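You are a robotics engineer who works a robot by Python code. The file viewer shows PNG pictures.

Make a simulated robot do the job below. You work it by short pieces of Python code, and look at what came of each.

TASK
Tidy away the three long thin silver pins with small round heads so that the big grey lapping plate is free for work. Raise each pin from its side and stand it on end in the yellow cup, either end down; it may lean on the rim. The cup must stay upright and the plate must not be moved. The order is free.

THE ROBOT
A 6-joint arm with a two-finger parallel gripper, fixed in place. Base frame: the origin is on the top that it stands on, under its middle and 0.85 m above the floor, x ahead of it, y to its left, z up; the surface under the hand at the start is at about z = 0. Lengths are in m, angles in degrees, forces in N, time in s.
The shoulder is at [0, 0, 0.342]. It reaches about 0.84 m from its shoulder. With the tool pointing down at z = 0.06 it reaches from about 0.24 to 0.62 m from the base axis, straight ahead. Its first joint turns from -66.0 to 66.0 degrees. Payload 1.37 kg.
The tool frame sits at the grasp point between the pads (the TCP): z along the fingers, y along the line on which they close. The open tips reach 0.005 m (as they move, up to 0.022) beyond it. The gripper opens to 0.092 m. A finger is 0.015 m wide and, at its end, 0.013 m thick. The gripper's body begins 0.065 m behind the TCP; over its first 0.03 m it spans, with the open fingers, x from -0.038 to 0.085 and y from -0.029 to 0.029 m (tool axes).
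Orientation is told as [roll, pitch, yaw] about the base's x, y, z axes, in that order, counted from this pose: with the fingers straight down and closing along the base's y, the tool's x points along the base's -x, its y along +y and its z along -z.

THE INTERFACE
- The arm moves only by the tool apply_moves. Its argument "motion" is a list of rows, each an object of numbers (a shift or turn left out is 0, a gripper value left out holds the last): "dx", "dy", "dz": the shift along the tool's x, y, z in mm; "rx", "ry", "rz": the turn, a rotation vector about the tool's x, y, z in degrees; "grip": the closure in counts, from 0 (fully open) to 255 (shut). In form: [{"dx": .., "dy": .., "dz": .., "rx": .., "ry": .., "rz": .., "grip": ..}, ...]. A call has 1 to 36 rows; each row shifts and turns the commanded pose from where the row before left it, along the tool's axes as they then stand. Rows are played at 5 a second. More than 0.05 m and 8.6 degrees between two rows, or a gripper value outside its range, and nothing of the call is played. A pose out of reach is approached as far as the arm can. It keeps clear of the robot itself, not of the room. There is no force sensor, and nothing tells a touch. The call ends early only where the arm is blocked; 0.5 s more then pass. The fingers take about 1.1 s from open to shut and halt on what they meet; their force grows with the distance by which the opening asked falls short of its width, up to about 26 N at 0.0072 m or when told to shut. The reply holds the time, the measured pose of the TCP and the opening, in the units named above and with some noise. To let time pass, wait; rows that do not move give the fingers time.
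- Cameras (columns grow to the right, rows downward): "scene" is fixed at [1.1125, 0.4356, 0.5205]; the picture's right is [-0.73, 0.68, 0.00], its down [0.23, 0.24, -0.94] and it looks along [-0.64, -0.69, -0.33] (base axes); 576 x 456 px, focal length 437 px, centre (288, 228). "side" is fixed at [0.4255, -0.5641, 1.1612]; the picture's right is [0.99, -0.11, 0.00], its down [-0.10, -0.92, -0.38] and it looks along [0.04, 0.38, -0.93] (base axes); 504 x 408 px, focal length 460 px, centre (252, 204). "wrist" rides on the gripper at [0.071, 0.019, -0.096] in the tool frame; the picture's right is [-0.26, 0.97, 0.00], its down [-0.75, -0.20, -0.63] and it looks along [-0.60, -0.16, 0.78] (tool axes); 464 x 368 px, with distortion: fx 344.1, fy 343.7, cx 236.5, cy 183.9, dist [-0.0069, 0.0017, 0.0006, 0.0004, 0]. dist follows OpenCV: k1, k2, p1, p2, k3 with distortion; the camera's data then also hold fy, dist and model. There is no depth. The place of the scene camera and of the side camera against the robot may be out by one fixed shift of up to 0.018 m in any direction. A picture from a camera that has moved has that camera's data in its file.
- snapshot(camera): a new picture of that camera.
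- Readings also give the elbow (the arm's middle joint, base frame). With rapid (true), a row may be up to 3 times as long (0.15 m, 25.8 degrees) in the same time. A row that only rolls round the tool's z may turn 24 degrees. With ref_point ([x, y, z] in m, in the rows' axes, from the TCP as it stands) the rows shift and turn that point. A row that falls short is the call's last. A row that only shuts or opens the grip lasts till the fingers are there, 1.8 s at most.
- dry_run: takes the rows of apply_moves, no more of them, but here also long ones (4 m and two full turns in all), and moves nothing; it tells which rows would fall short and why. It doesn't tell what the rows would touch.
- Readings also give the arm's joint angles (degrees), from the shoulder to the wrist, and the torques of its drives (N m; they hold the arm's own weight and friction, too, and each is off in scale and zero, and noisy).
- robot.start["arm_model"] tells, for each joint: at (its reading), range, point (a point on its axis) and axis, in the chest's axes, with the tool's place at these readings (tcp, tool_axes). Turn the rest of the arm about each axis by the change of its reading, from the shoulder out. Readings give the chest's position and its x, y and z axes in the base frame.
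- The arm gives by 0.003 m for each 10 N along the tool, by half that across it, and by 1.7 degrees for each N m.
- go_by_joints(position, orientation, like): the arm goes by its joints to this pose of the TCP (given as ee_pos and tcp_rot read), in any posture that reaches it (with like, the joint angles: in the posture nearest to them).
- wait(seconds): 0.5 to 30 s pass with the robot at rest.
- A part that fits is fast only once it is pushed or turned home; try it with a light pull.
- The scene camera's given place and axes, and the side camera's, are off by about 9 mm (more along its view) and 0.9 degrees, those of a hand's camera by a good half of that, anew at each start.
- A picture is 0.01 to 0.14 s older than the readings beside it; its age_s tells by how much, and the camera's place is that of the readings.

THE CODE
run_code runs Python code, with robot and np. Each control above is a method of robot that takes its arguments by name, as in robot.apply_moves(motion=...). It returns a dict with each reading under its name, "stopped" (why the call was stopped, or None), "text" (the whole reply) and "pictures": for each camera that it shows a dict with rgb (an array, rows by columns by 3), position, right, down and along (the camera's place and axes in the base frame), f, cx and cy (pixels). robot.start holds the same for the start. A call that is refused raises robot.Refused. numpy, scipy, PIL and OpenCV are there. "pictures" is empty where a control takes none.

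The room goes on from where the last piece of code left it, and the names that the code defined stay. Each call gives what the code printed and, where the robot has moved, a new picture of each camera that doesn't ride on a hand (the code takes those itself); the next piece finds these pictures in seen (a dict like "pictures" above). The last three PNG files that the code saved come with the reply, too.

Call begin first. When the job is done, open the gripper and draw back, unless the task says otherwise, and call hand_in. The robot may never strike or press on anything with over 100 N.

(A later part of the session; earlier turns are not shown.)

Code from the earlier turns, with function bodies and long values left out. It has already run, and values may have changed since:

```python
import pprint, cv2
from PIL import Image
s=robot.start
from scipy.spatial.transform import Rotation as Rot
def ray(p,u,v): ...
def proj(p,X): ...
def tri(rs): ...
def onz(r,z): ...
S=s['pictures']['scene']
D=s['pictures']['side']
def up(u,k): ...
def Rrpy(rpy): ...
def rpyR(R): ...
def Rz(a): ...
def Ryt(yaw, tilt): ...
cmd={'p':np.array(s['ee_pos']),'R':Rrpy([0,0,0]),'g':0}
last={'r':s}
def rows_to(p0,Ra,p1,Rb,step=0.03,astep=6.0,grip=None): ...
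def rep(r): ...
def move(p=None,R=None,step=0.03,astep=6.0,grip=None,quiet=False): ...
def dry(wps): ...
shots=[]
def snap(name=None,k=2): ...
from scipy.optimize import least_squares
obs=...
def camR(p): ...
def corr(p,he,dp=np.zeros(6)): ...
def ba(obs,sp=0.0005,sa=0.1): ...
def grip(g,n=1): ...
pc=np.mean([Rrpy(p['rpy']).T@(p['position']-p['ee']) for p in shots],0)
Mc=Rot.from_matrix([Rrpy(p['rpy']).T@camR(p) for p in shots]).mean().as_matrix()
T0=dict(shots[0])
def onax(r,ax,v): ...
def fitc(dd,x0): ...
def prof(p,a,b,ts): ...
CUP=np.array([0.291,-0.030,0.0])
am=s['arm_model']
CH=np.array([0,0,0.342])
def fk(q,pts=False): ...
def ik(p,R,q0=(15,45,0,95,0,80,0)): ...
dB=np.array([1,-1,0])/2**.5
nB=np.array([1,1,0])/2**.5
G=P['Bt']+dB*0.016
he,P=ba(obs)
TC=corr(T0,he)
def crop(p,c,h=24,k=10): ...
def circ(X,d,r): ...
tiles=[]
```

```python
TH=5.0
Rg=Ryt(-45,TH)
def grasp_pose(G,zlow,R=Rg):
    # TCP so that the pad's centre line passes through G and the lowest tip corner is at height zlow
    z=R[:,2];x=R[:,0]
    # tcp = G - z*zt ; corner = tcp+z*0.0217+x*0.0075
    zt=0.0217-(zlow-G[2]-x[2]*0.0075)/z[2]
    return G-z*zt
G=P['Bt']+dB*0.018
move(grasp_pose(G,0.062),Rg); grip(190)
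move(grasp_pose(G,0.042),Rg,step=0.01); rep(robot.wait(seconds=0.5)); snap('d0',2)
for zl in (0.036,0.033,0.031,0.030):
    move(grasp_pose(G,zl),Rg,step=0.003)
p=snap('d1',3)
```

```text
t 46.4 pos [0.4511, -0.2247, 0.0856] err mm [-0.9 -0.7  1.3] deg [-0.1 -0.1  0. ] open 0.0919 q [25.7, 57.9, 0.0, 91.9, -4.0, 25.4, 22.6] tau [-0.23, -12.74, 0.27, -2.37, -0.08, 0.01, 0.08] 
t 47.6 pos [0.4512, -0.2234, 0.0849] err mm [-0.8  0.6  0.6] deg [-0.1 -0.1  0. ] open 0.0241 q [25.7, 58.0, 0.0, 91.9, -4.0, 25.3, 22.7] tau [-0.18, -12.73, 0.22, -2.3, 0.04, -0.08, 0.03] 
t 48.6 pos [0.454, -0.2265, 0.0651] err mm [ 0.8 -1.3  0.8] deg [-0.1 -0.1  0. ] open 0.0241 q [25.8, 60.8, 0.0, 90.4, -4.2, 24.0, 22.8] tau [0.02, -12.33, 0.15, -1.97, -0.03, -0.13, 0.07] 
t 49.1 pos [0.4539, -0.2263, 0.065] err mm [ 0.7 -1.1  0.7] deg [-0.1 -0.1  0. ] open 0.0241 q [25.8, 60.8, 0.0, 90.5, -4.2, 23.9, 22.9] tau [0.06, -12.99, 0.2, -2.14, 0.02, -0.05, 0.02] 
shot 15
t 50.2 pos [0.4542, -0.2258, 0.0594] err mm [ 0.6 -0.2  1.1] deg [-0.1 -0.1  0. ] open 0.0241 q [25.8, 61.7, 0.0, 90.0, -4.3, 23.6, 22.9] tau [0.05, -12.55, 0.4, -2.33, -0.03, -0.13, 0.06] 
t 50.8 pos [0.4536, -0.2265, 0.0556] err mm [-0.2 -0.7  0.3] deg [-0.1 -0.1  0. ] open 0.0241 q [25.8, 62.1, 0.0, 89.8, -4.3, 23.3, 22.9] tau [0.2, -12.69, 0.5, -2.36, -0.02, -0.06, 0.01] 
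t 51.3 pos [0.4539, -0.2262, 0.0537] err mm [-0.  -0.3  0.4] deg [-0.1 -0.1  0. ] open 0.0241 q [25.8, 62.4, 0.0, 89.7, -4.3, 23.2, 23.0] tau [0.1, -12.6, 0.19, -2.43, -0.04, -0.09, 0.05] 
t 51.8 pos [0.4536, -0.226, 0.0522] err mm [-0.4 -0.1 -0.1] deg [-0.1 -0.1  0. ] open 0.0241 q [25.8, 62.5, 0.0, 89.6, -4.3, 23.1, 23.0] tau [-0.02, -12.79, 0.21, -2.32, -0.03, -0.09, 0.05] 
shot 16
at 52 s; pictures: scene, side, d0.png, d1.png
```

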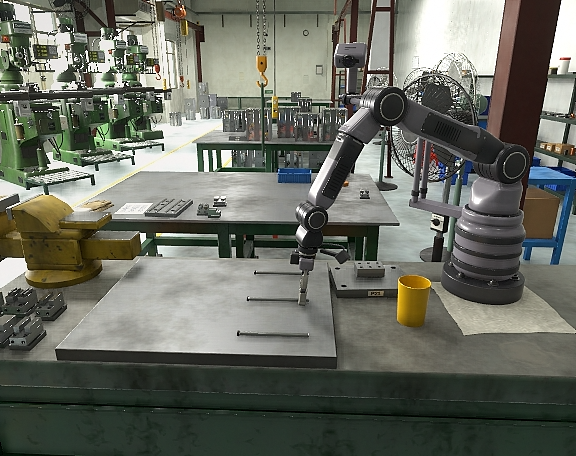

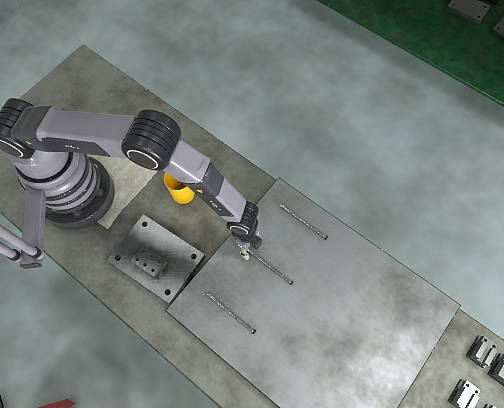

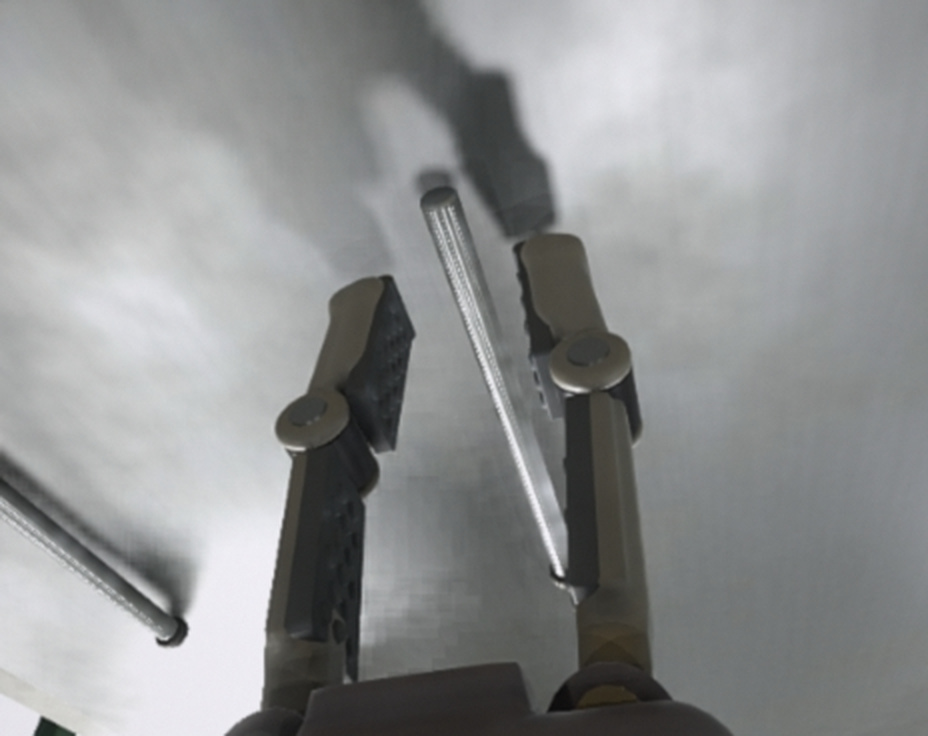

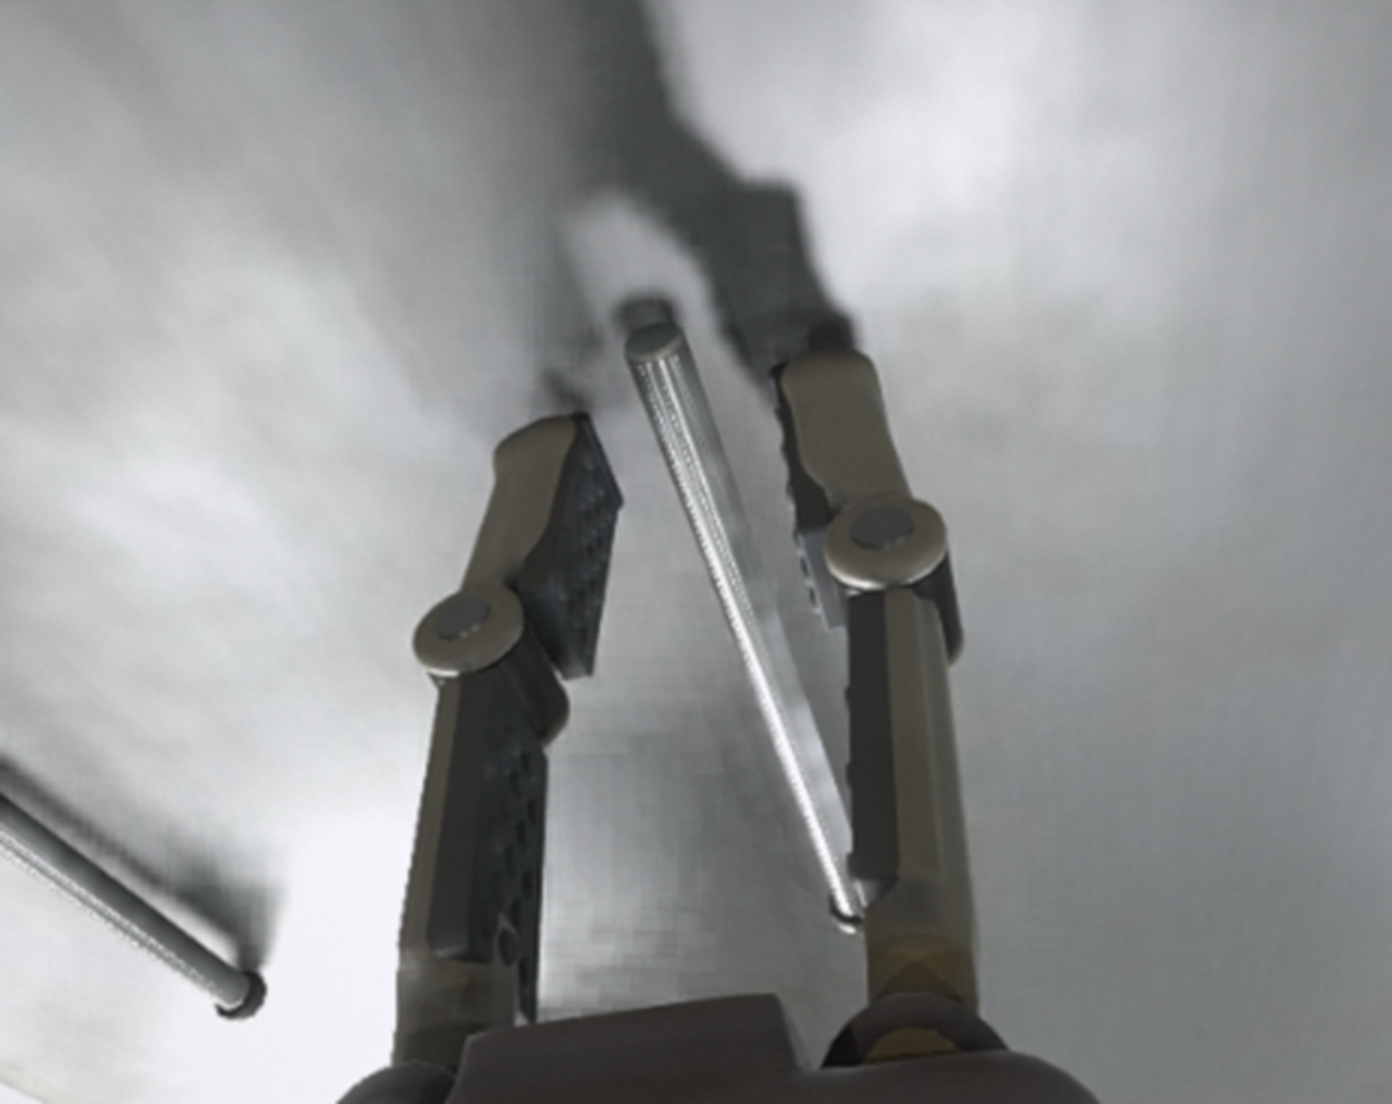

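```python
def probe(G,zs,base):
    for zl in zs:
        r=move(grasp_pose(G,zl),Rg,step=0.003)
        if r['joint torques'][1]>base+0.7:
            print('touch at',zl); return zl
    return None
zt_=probe(G,(0.029,0.028,0.027,0.026,0.025,0.024),-12.7)
p=snap('d2',3)
```

```text
t 52.4 pos [0.4541, -0.2267, 0.0508] err mm [ 0.1 -0.7 -0.5] deg [-0.1 -0.1  0. ] open 0.0241 q [25.8, 62.7, 0.0, 89.6, -4.4, 23.0, 23.0] tau [0.28, -12.88, 0.28, -2.43, -0.01, -0.1, 0.05] 
t 52.9 pos [0.4542, -0.2261, 0.0507] err mm [ 0.1 -0.   0.4] deg [-0.1 -0.1  0.2] open 0.0241 q [25.8, 62.8, 0.0, 89.5, -4.4, 23.0, 23.0] tau [0.17, -13.34, 0.13, -2.04, 0.11, -0.12, -0.06] 
t 53.4 pos [0.4543, -0.2261, 0.0507] err mm [0.1 0.  1.4] deg [-0.1 -0.1  0.2] open 0.0241 q [25.8, 62.8, 0.0, 89.5, -4.4, 22.9, 23.0] tau [0.35, -11.29, 0.18, -2.03, 0.09, -0.27, -0.04] 
touch at 0.027
shot 17
at 53 s; pictures: scene, side, d2.png
```

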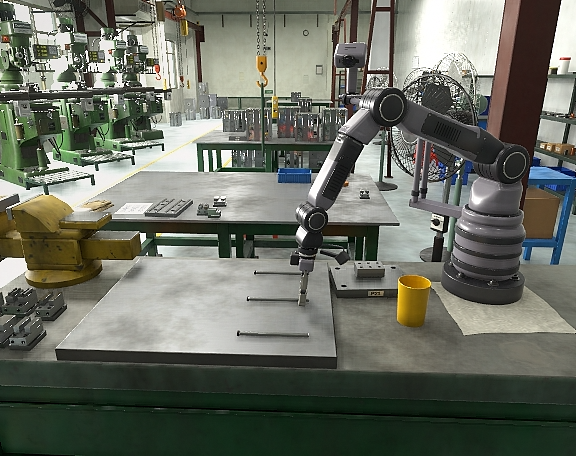

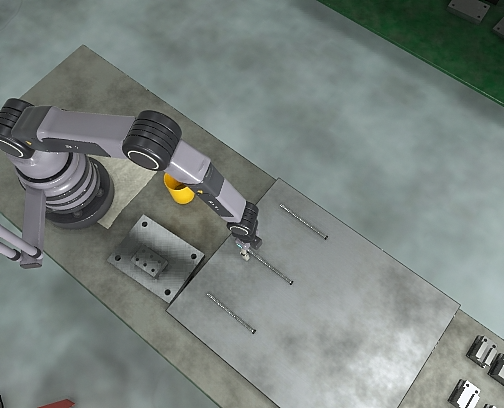

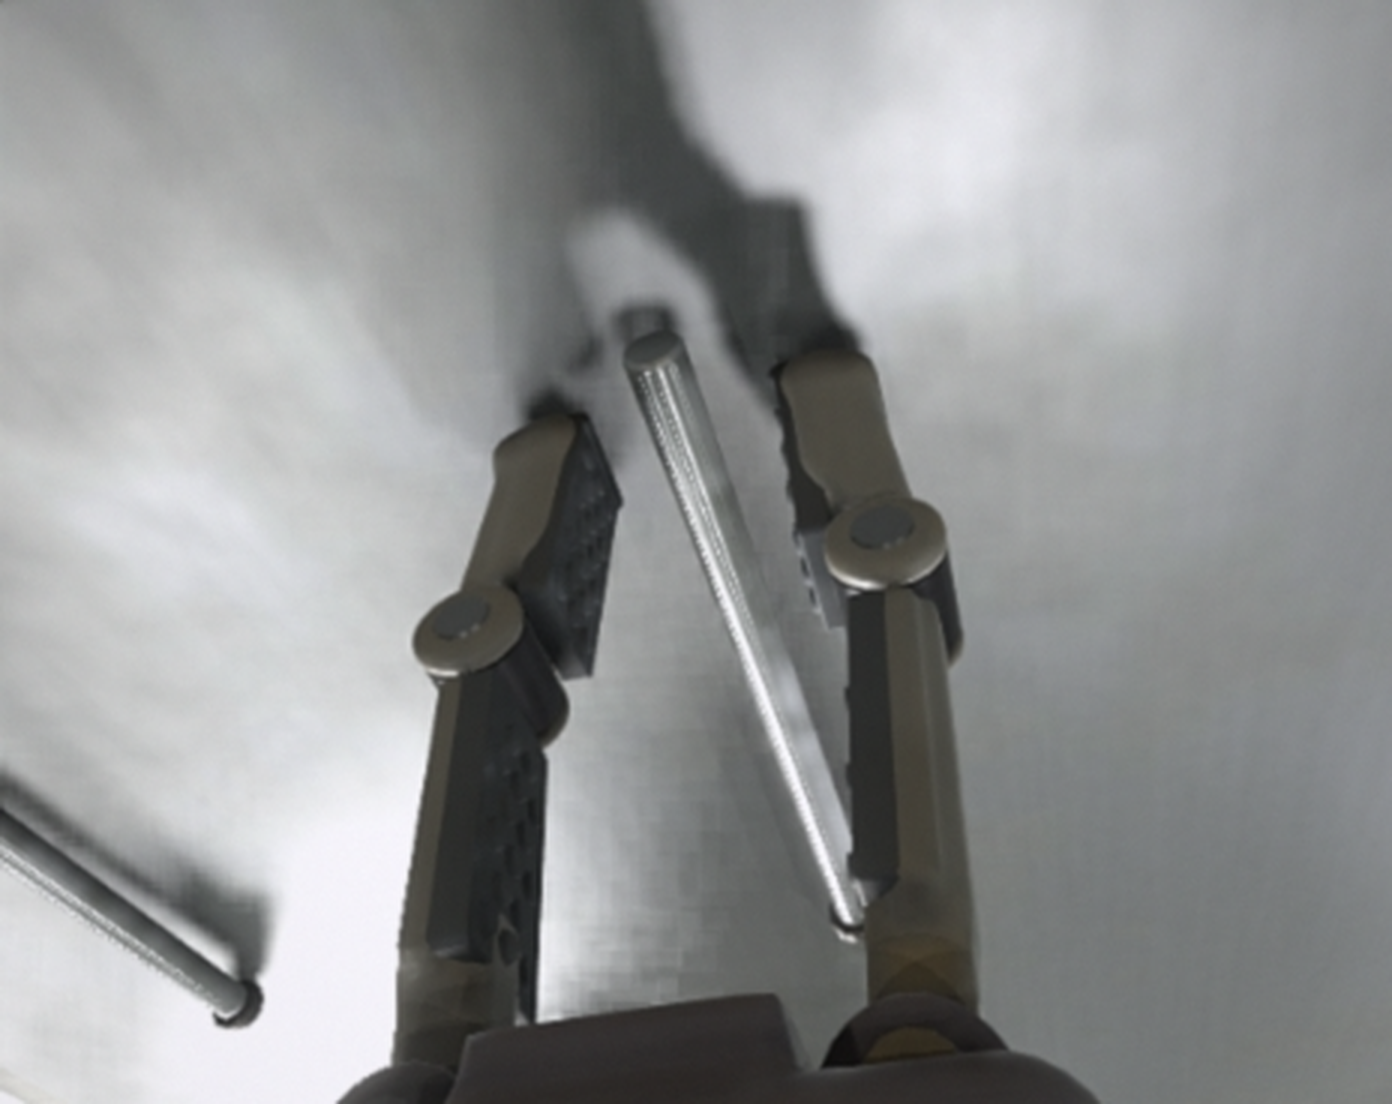

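```python
move(grasp_pose(G,0.0291),Rg,step=0.003)
r=robot.apply_moves(motion=[{'grip':g,'dz':0.0} for g in (205,218,228,238,255,255,255)]);rep(r)
rep(robot.wait(seconds=0.5)); snap('e0',2)
pg=cmd['p'].copy()
move(pg+[0,0,0.03],Rg,step=0.006); rep(robot.wait(seconds=0.5)); snap('e1',2)
```

```text
t 53.9 pos [0.4523, -0.2262, 0.0503] err mm [-1.7 -0.2 -1.1] deg [-0.1 -0.   0.1] open 0.0241 q [25.8, 62.7, 0.0, 89.5, -4.3, 23.0, 23.0] tau [0.03, -13.31, 0.23, -1.93, -0.02, -0.02, 0.08] 
t 56.2 pos [0.4523, -0.2262, 0.0503] err mm [-1.7 -0.2 -1.1] deg [-0.1 -0.   0.1] open 0.0109 q [25.8, 62.7, 0.0, 89.5, -4.4, 23.0, 23.0] tau [-0.03, -13.06, 0.27, -2.09, -0.02, -0.07, 0.03] 
t 56.7 pos [0.4523, -0.2262, 0.0503] err mm [-1.7 -0.2 -1.1] deg [-0.1 -0.   0.1] open 0.0109 q [25.8, 62.7, 0.0, 89.5, -4.4, 23.0, 23.0] tau [0.18, -12.83, 0.33, -2.22, 0.02, -0.01, 0.01] 
shot 18
t 58.0 pos [0.4528, -0.2265, 0.0816] err mm [-1.2 -0.5  0.2] deg [-0.1  0.1  0.1] open 0.0109 q [25.9, 58.6, 0.0, 91.1, -3.9, 25.6, 22.4] tau [-0.08, -12.57, 0.2, -2.59, 0.02, -0.02, 0.01] 
t 58.5 pos [0.4529, -0.2266, 0.0812] err mm [-1.1 -0.6 -0.2] deg [-0.1  0.1  0.1] open 0.0109 q [25.9, 58.6, 0.0, 91.0, -3.9, 25.6, 22.4] tau [0.15, -12.67, 0.19, -2.39, -0.02, -0.08, 0.05] 
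shot 19
at 59 s; pictures: scene, side, e0.png, e1.png
```

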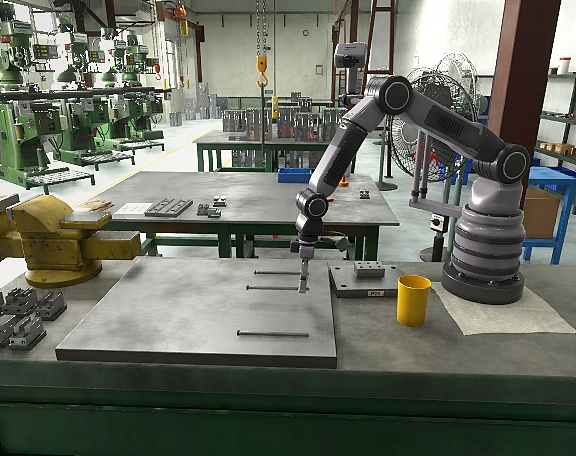

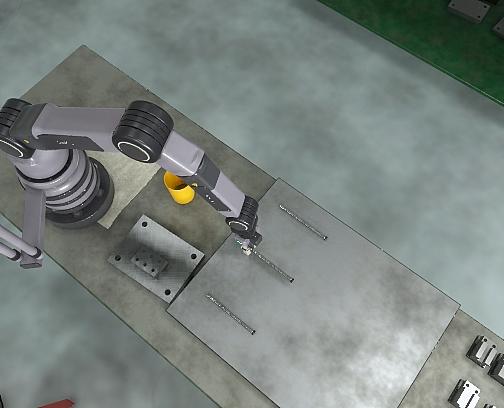

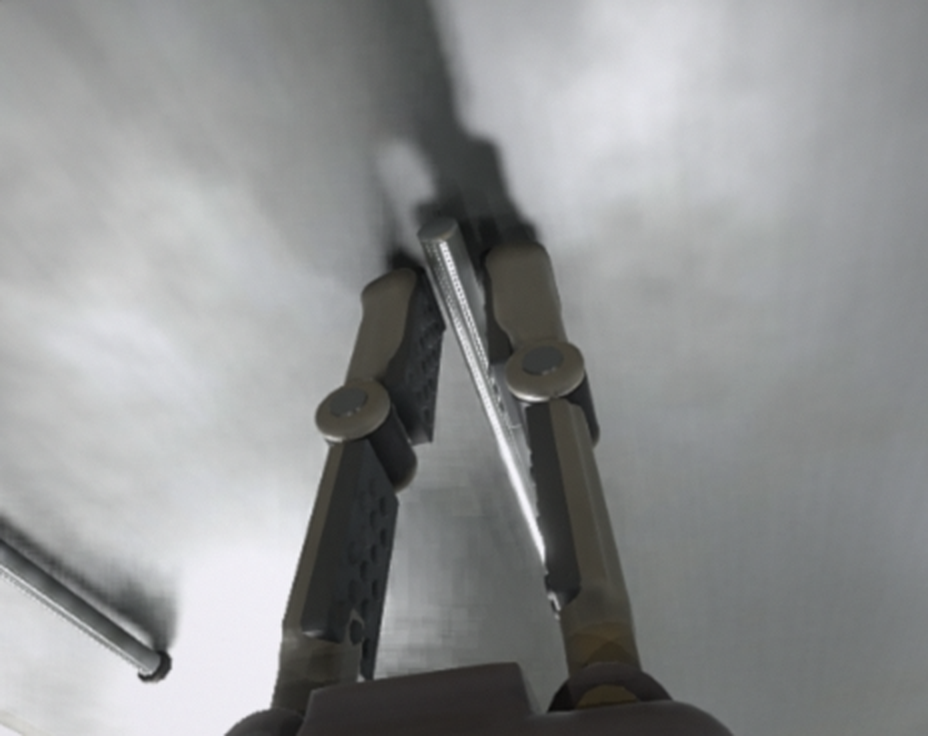

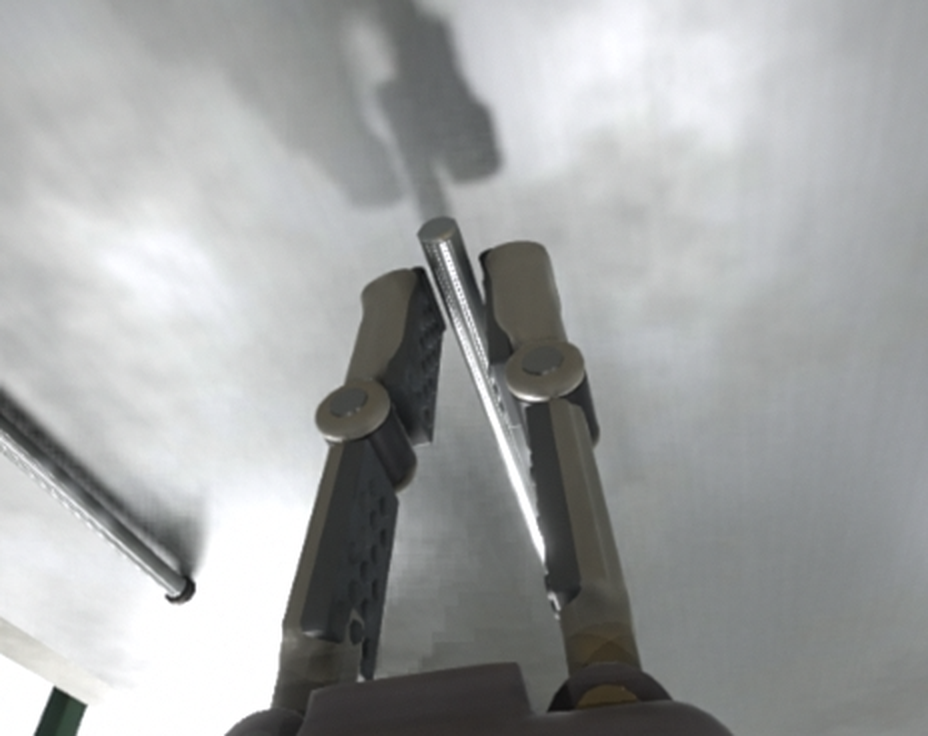

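```python
def tool_from_shot(p):
    R=camR(p)@Mc.T; return p['position']-R@pc,R
def pin_in_tool(p,tip,head):
    t,R=tool_from_shot(p); d=(head-tip)/np.linalg.norm(head-tip)
    return R.T@(tip-t),R.T@(head+d*0.003-t)
tipT,headT=pin_in_tool(shots[18],P['Bt'],P['Bh']);print(tipT,headT,proj(TC,tipT)*2,proj(TC,headT)*2)
def path(wps,step=0.02,astep=4.0,quiet=False):
    # waypoints (head position, R); the head moves on straight lines
    p,R=cmd['p'].copy(),cmd['R'].copy();rows=[]
    for H1,R1 in wps:
        H0=p+R@headT;H1=np.array(H1,float);Ra=R.copy();rv=Rot.from_matrix(Ra.T@R1).as_rotvec()
        n=int(max(1,np.ceil(np.linalg.norm(H1-H0)/step),np.ceil(np.linalg.norm(H1-R1@headT-p)/step),np.ceil(np.degrees(np.linalg.norm(rv))/astep)))
        for i in range(1,n+1):
            Ri=Ra@Rot.from_rotvec(rv*i/n).as_matrix();pi=H0+(H1-H0)*i/n-Ri@headT
            rows+=rows_to(p,R,pi,Ri,0.045,8);p,R=pi,Ri
    assert len(rows)<=36,len(rows)
    d=robot.dry_run(motion=rows)
    assert 'every row is in reach' in d['text'],d['text']
    r=robot.apply_moves(motion=rows)
    if r['stopped']:
        print(r['text']); cmd['p']=np.array(r['ee_pos']);cmd['R']=Rrpy(r['tcp_rot']); last['r']=r; raise RuntimeError('stopped')
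    cmd['p'],cmd['R']=p,R
    if quiet: last['r']=r
    else: rep(r)
    return r
def Rpl(yaw,lean): return Ryt(yaw,TH-(90-lean))
path([([0.47,-0.22,0.11],Rpl(-35,40))])
path([([0.37,-0.10,0.135],Rpl(-15,20)),(CUP+[0.005,0,0.125],Rpl(0,13))])
rep(robot.wait(seconds=0.5));p=snap('f0',2)
```

```text
[0.01657914 0.00081802 0.01628964] [-0.13241391  0.00046164  0.02833228] [439.53558427 232.0914362 ] [575.30082049 615.99736835]
t 61.6 pos [0.4086, -0.178, 0.2255] err mm [-0.8  0.2  1.8] deg [ 0.  -0.1  0. ] open 0.0109 q [26.2, 60.9, 0.0, 62.2, 6.3, 101.5, 7.4] tau [-0.14, -13.5, 0.38, -3.38, 0.0, 0.76, -0.02] 
t 64.9 pos [0.2814, -0.0308, 0.2596] err mm [-0.6 -0.3 -0.1] deg [-0.1  0.3 -0. ] open 0.0 q [3.6, 50.7, 0.0, 98.5, -3.7, 103.0, -1.8] tau [0.55, -11.73, 0.4, -1.51, 0.02, 0.72, 0.04] 
t 65.4 pos [0.2813, -0.0301, 0.2609] err mm [-0.7  0.4  1.2] deg [-0.2  0.2  0.1] open 0.0 q [3.7, 50.6, 0.0, 98.4, -3.7, 103.0, -1.8] tau [0.0, -11.08, 0.3, -1.61, 0.03, 0.8, 0.02] 
shot 20
at 65 s; pictures: scene, side, f0.png
```

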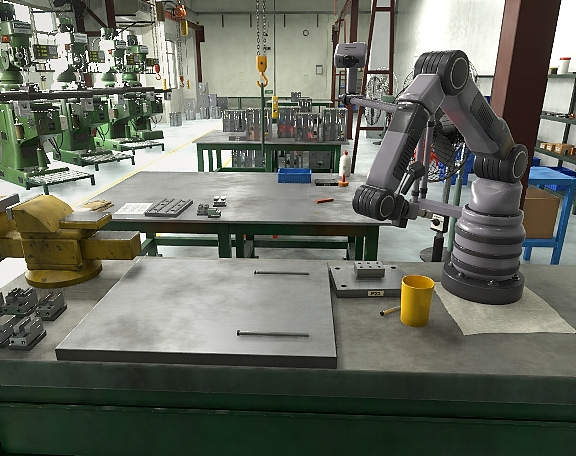

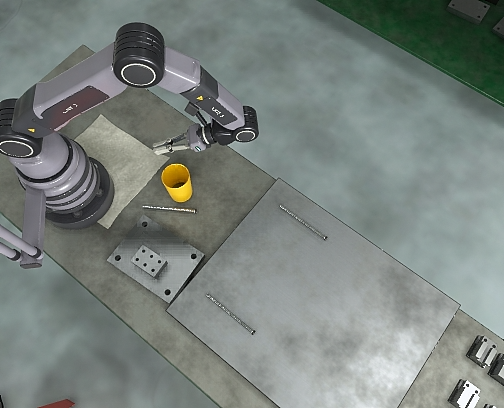

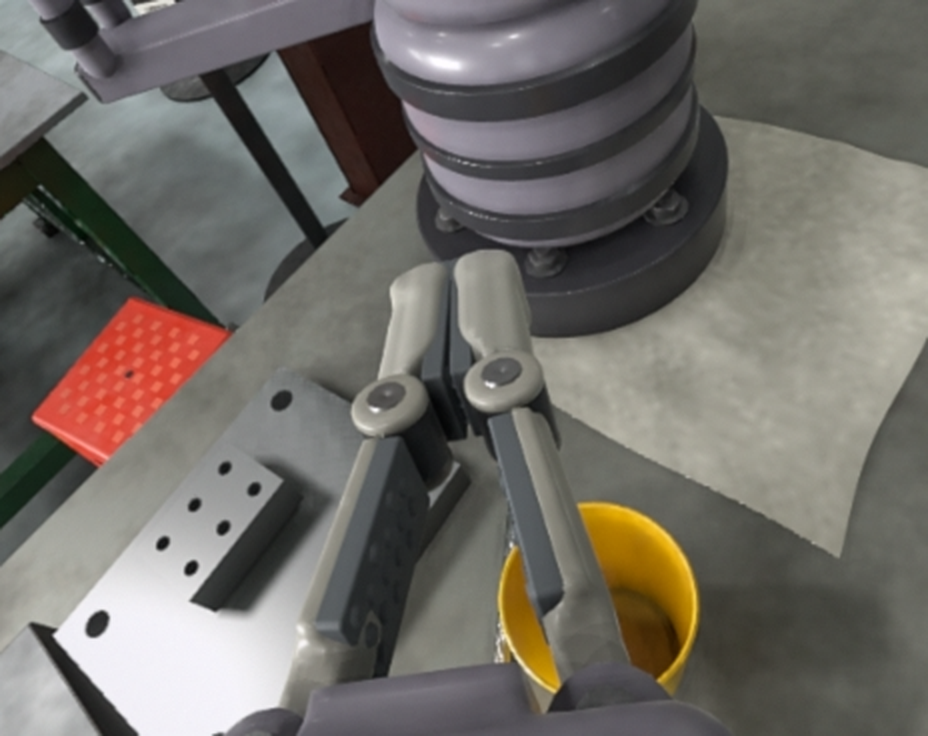

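```python
old=dict(seen)
rep(robot.wait(seconds=2))
p=snap('f1',2)
def big(cam,box,k,name,pp=None):
    pp=pp or robot.snapshot(camera=cam)['pictures'][cam]
    im=Image.fromarray(pp['rgb']).crop(box);im=im.resize((im.width*k,im.height*k),Image.LANCZOS)
    if name: im.save(name+'.png')
    return np.array(im)
b1=(350,250,470,350);b2=(120,140,240,240)
Image.fromarray(np.vstack([np.hstack([big('scene',b1,4,None,S),big('scene',b1,4,None,old['scene']),big('scene',b1,4,None)]),np.hstack([big('side',b2,4,None,D),big('side',b2,4,None,old['side']),big('side',b2,4,None)])])).save('cmp.png')
```

```text
t 67.4 pos [0.2813, -0.0301, 0.2609] err mm [-0.7  0.4  1.2] deg [-0.2  0.2  0.1] open 0.0 q [3.7, 50.6, 0.0, 98.4, -3.7, 103.0, -1.8] tau [0.03, -11.2, 0.39, -1.54, -0.03, 0.81, 0.02] 
shot 21
at 67 s; pictures: scene, side, f1.png, cmp.png
```

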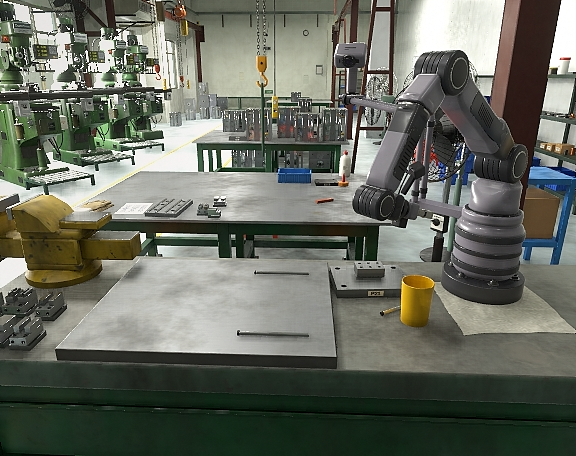

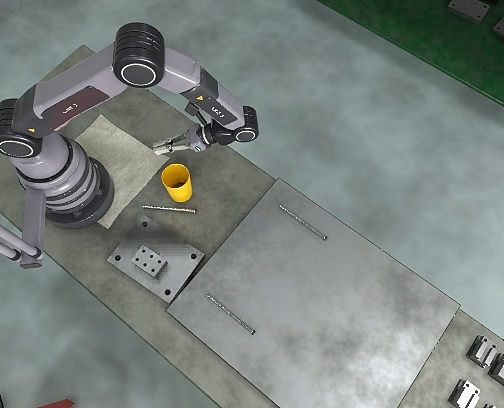

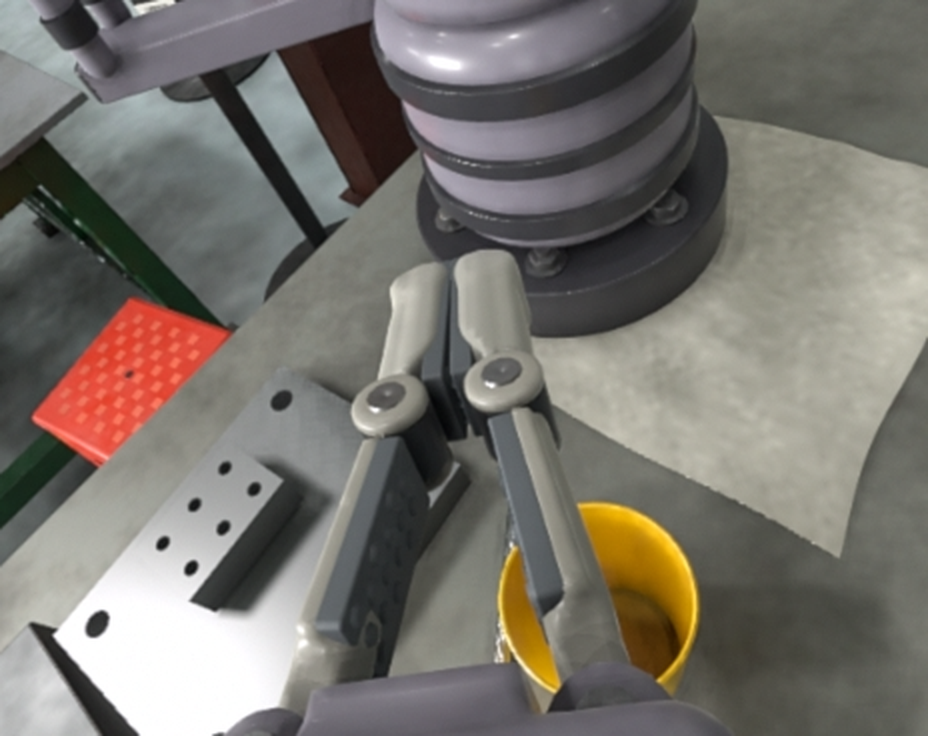

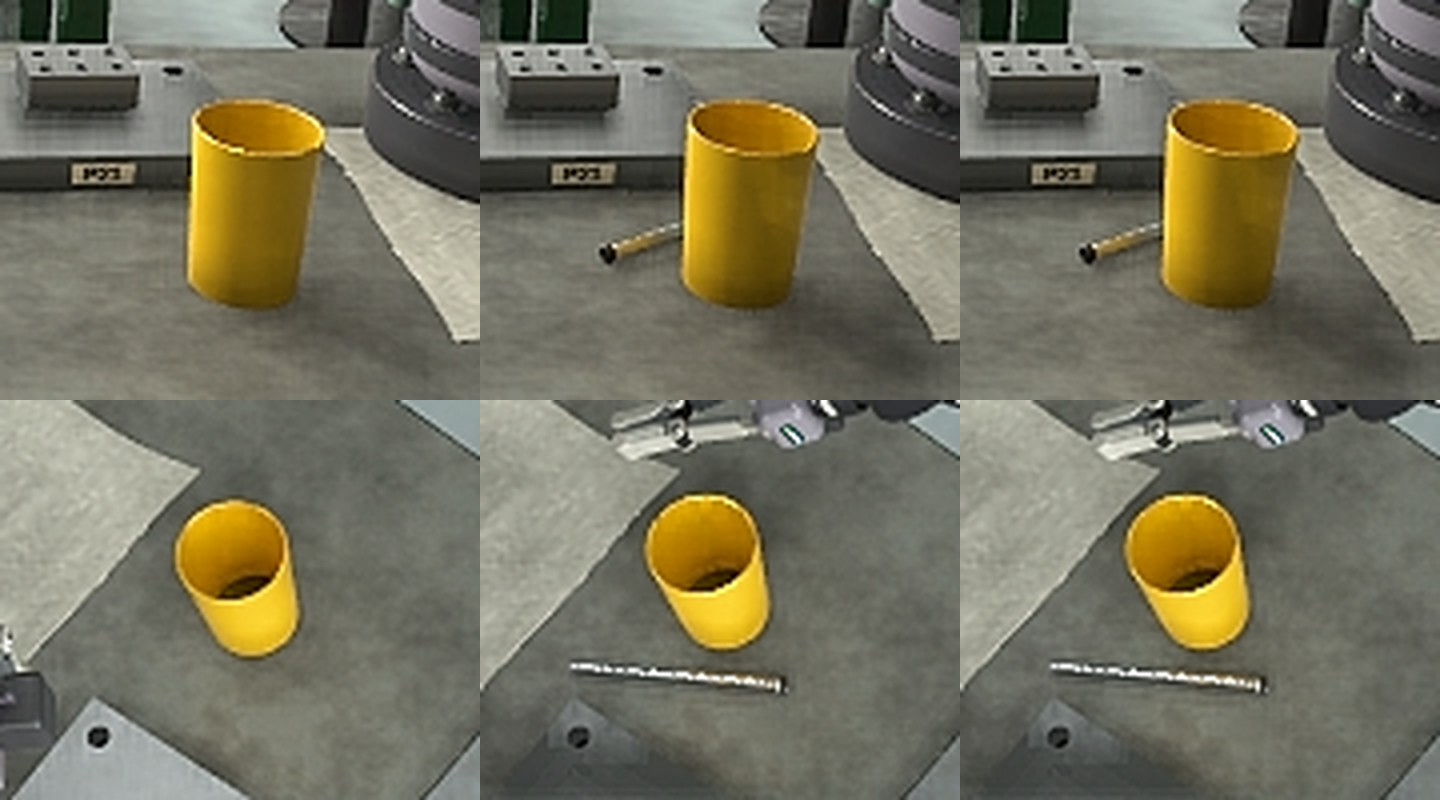

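```python
move([0.33,-0.08,0.24],Ryt(0,-35)); grip(0); snap('w22')
move([0.30,-0.14,0.19],Ryt(0,-30)); snap('w23')
move([0.31,-0.05,0.19],Ryt(-30,-35)); snap('w24')
```

```text
t 69.2 pos [0.3288, -0.0803, 0.2387] err mm [-1.2 -0.3 -1.3] deg [-0.1 -0.   0.2] open 0.0 q [10.2, 39.1, 0.0, 102.5, -6.2, 73.0, -6.7] tau [0.31, -9.75, 0.36, -2.36, -0.14, 0.59, 0.08] 
t 70.7 pos [0.3288, -0.0804, 0.2387] err mm [-1.2 -0.4 -1.3] deg [-0.1 -0.   0.2] open 0.0921 q [10.2, 39.1, 0.0, 102.5, -6.2, 73.0, -6.6] tau [0.03, -10.17, 0.4, -2.07, -0.03, 0.49, 0.01] 
shot 22
t 71.8 pos [0.3005, -0.1406, 0.1903] err mm [ 0.5 -0.6  0.3] deg [0. 0. 0.] open 0.0921 q [19.4, 41.5, 0.0, 110.1, -11.5, 57.6, -10.8] tau [0.1, -10.67, 0.23, -1.55, -0.11, 0.36, 0.08] 
shot 23
t 73.4 pos [0.3099, -0.0498, 0.1903] err mm [-0.1  0.2  0.3] deg [-0.3 -0.  -0.1] open 0.0921 q [14.6, 42.4, 0.0, 110.6, 9.9, 61.3, 8.2] tau [0.2, -10.54, 0.29, -1.41, 0.14, 0.48, -0.04] 
shot 24
at 73 s; pictures: scene, side, w22.png, w23.png, w24.png
```

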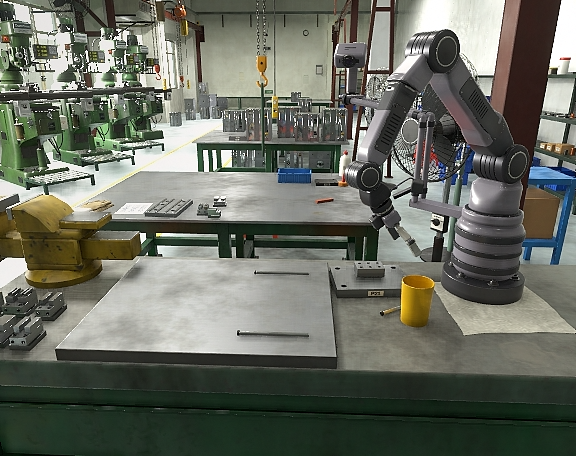

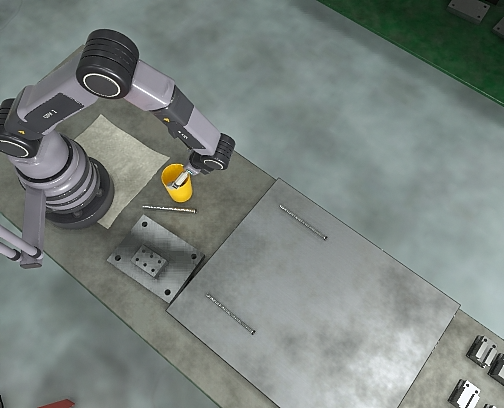

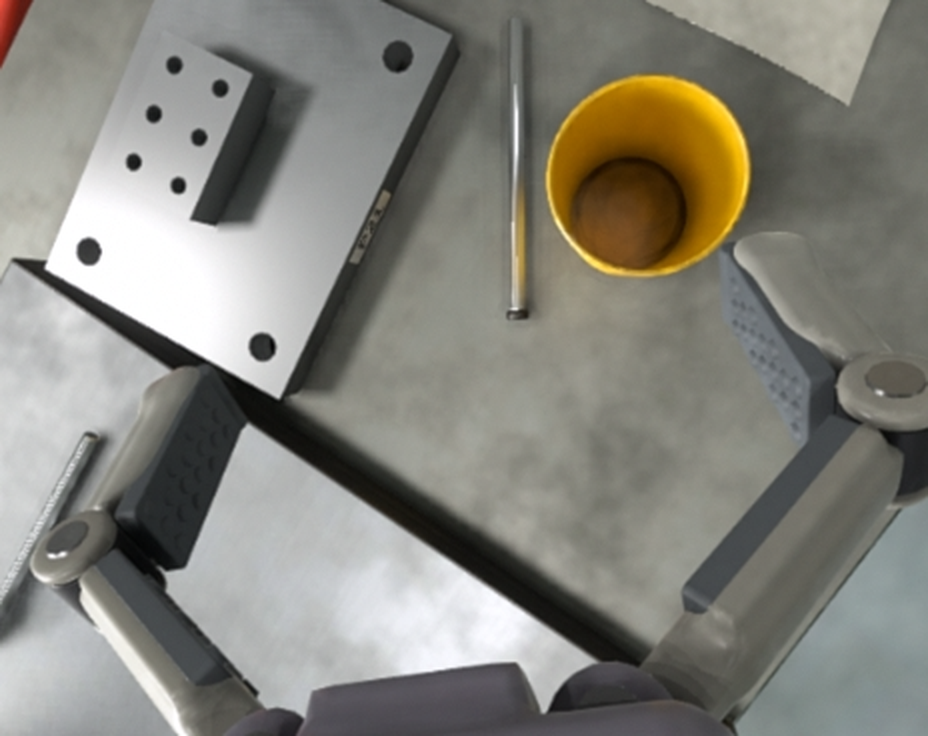

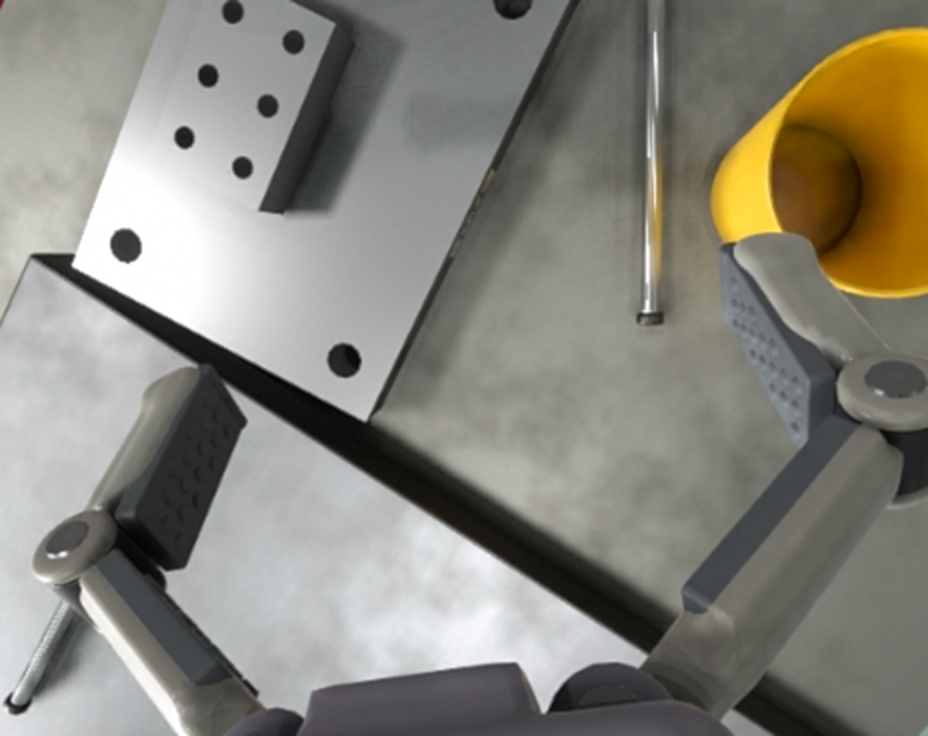

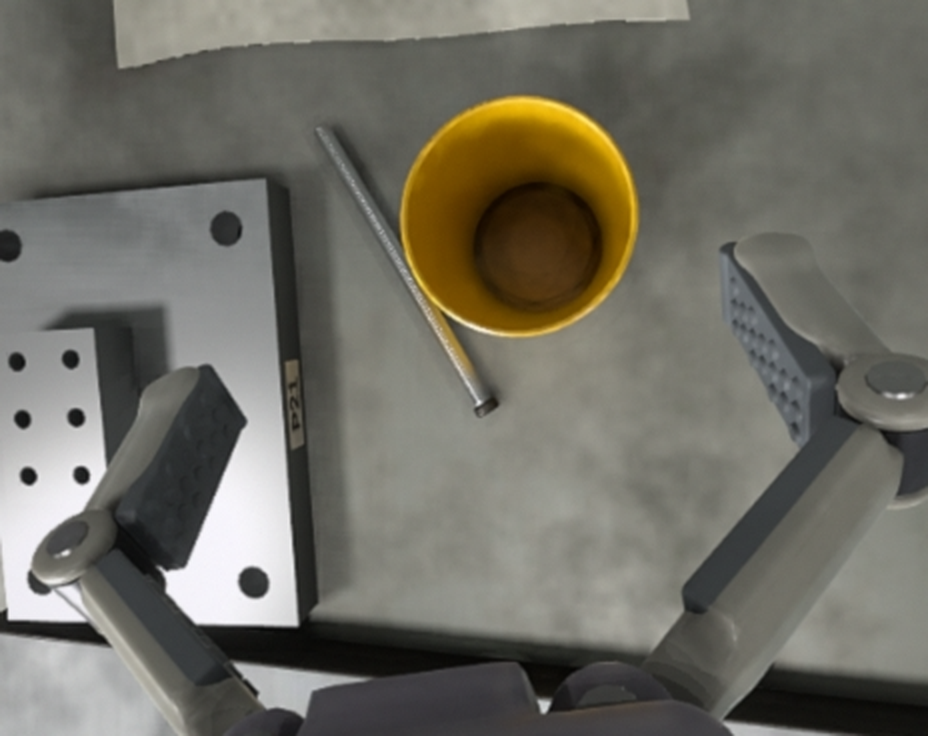

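```python
def T(**kw):
    X,e=tri([ray(corr(shots[int(k[1:])],he),up(v[0],2),up(v[1],2)) for k,v in kw.items()]);print(np.round(X,4),np.round(np.array(e)*1000,1));return X
Dh=T(s22=(517,314),s23=(650,318),s24=(486,408))
Dt=T(s22=(515,17),s24=(320,127))
print(np.linalg.norm(Dh-Dt),np.degrees(np.arctan2(*(Dh-Dt)[1::-1])))
print(onz(ray(corr(shots[22],he),257,8),0.005),onz(ray(corr(shots[24],he),159.75,63.25),0.005))
T(s22=(262,346),s23=(344,360),s24=(254,582));T(s22=(398,56),s24=(226,228))
F1=T(s22=(450,33),s24=(265,178));F2=T(s22=(280,398),s23=(369,421),s24=(299,626))
rim={22:[(546,177),(648,74),(751,170),(645,277),(575,102),(722,245),(722,102),(574,248)],24:[(400,217),(520,95),(639,213),(520,337),(436,130),(603,300),(603,130),(436,302)],23:[(770,175),(800,82),(900,27),(900,298),(780,228)]}
cr2=fitc(rim,[0.29,-0.03,0.1,0.037])
```

```text
[ 0.3214 -0.0891 -0.0008] [0.8 1.  0.3]
[ 0.1749 -0.0582 -0.0018] [0.5 0.5]
0.1497121745091126 -11.902006352421724
[ 0.17795176 -0.05852711  0.005     ] [ 0.17757388 -0.05740739  0.005     ]
[ 0.3087 -0.2227  0.0167] [0.4 0.7 0.3]
[ 0.1856 -0.1173  0.0197] [0.7 0.7]
[ 0.1785 -0.0909  0.0108] [0.5 0.5]
[ 0.3373 -0.2174  0.0208] [0.6 1.1 0.6]
[ 0.284  -0.0237  0.0971  0.0362] 1.7
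at 73 s; pictures: none, as the robot has not moved
```

```python
Dh=np.mean([onz(ray(corr(shots[i],he),up(u,2),up(v,2)),0.005) for i,(u,v) in ((22,(517,314)),(23,(650,318)),(24,(486,408)))],0)
Dt=np.array([0.1778,-0.058,0.005]);dD=(Dh-Dt)/np.linalg.norm(Dh-Dt);yD=np.degrees(np.arctan2(dD[1],dD[0]));print(Dh,yD)
CUP=np.array([0.284,-0.0237,0])
RD=Ryt(yD,-38)
def cornerpose(C,R,sx=-1): return np.array(C)-R[:,2]*0.0217-R[:,0]*0.0075*sx
C0=Dh-dD*0.013
move(cornerpose([C0[0]+0.05,C0[1]-0.02,0.13],RD),RD); grip(195)
move(cornerpose([C0[0]+0.03,C0[1]-0.0065,0.04],RD),RD,step=0.02); snap('h0')
move(cornerpose([C0[0],C0[1],0.016],RD),RD,step=0.01); rep(robot.wait(seconds=0.5));snap('h1')
big('scene',(300,200,470,350),5,'sc')
```

```text
[ 0.32119855 -0.08870662  0.005     ] -12.086488925360525
t 74.7 pos [0.3659, -0.1069, 0.1518] err mm [0.1 0.6 0.1] deg [-0.2  0.2  0.1] open 0.0921 q [15.3, 56.0, 0.0, 88.9, -2.3, 73.2, -1.8] tau [0.4, -11.93, 0.21, -2.17, -0.06, 0.51, 0.02] 
t 76.0 pos [0.3658, -0.1071, 0.1516] err mm [ 0.   0.4 -0.1] deg [-0.2  0.2  0.1] open 0.0208 q [15.3, 56.1, 0.0, 88.9, -2.3, 73.2, -1.8] tau [0.03, -12.06, 0.44, -1.93, 0.0, 0.54, 0.03] 
t 77.5 pos [0.3462, -0.094, 0.0615] err mm [ 0.4  0.  -0.2] deg [-0.2  0.3  0.2] open 0.0208 q [14.5, 66.0, 0.0, 90.8, -1.9, 61.5, -0.9] tau [-0.08, -12.21, 0.3, -1.49, 0.06, 0.45, 0.05] 
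shot 25
t 78.7 pos [0.3145, -0.0884, 0.0372] err mm [-1.3 -0.9 -0.5] deg [-0.2  0.2  0.1] open 0.0208 q [14.6, 67.2, 0.0, 97.2, -2.2, 53.8, -0.6] tau [0.42, -12.37, 0.23, -0.51, -0.06, 0.47, -0.04] 
t 79.2 pos [0.3145, -0.0885, 0.0373] err mm [-1.3 -1.  -0.4] deg [-0.2  0.2  0.1] open 0.0208 q [14.6, 67.1, 0.0, 97.2, -2.2, 53.8, -0.6] tau [0.23, -11.81, 0.27, -0.97, 0.0, 0.57, 0.0] 
shot 26
at 79 s; pictures: scene, side, h0.png, h1.png, sc.png
```

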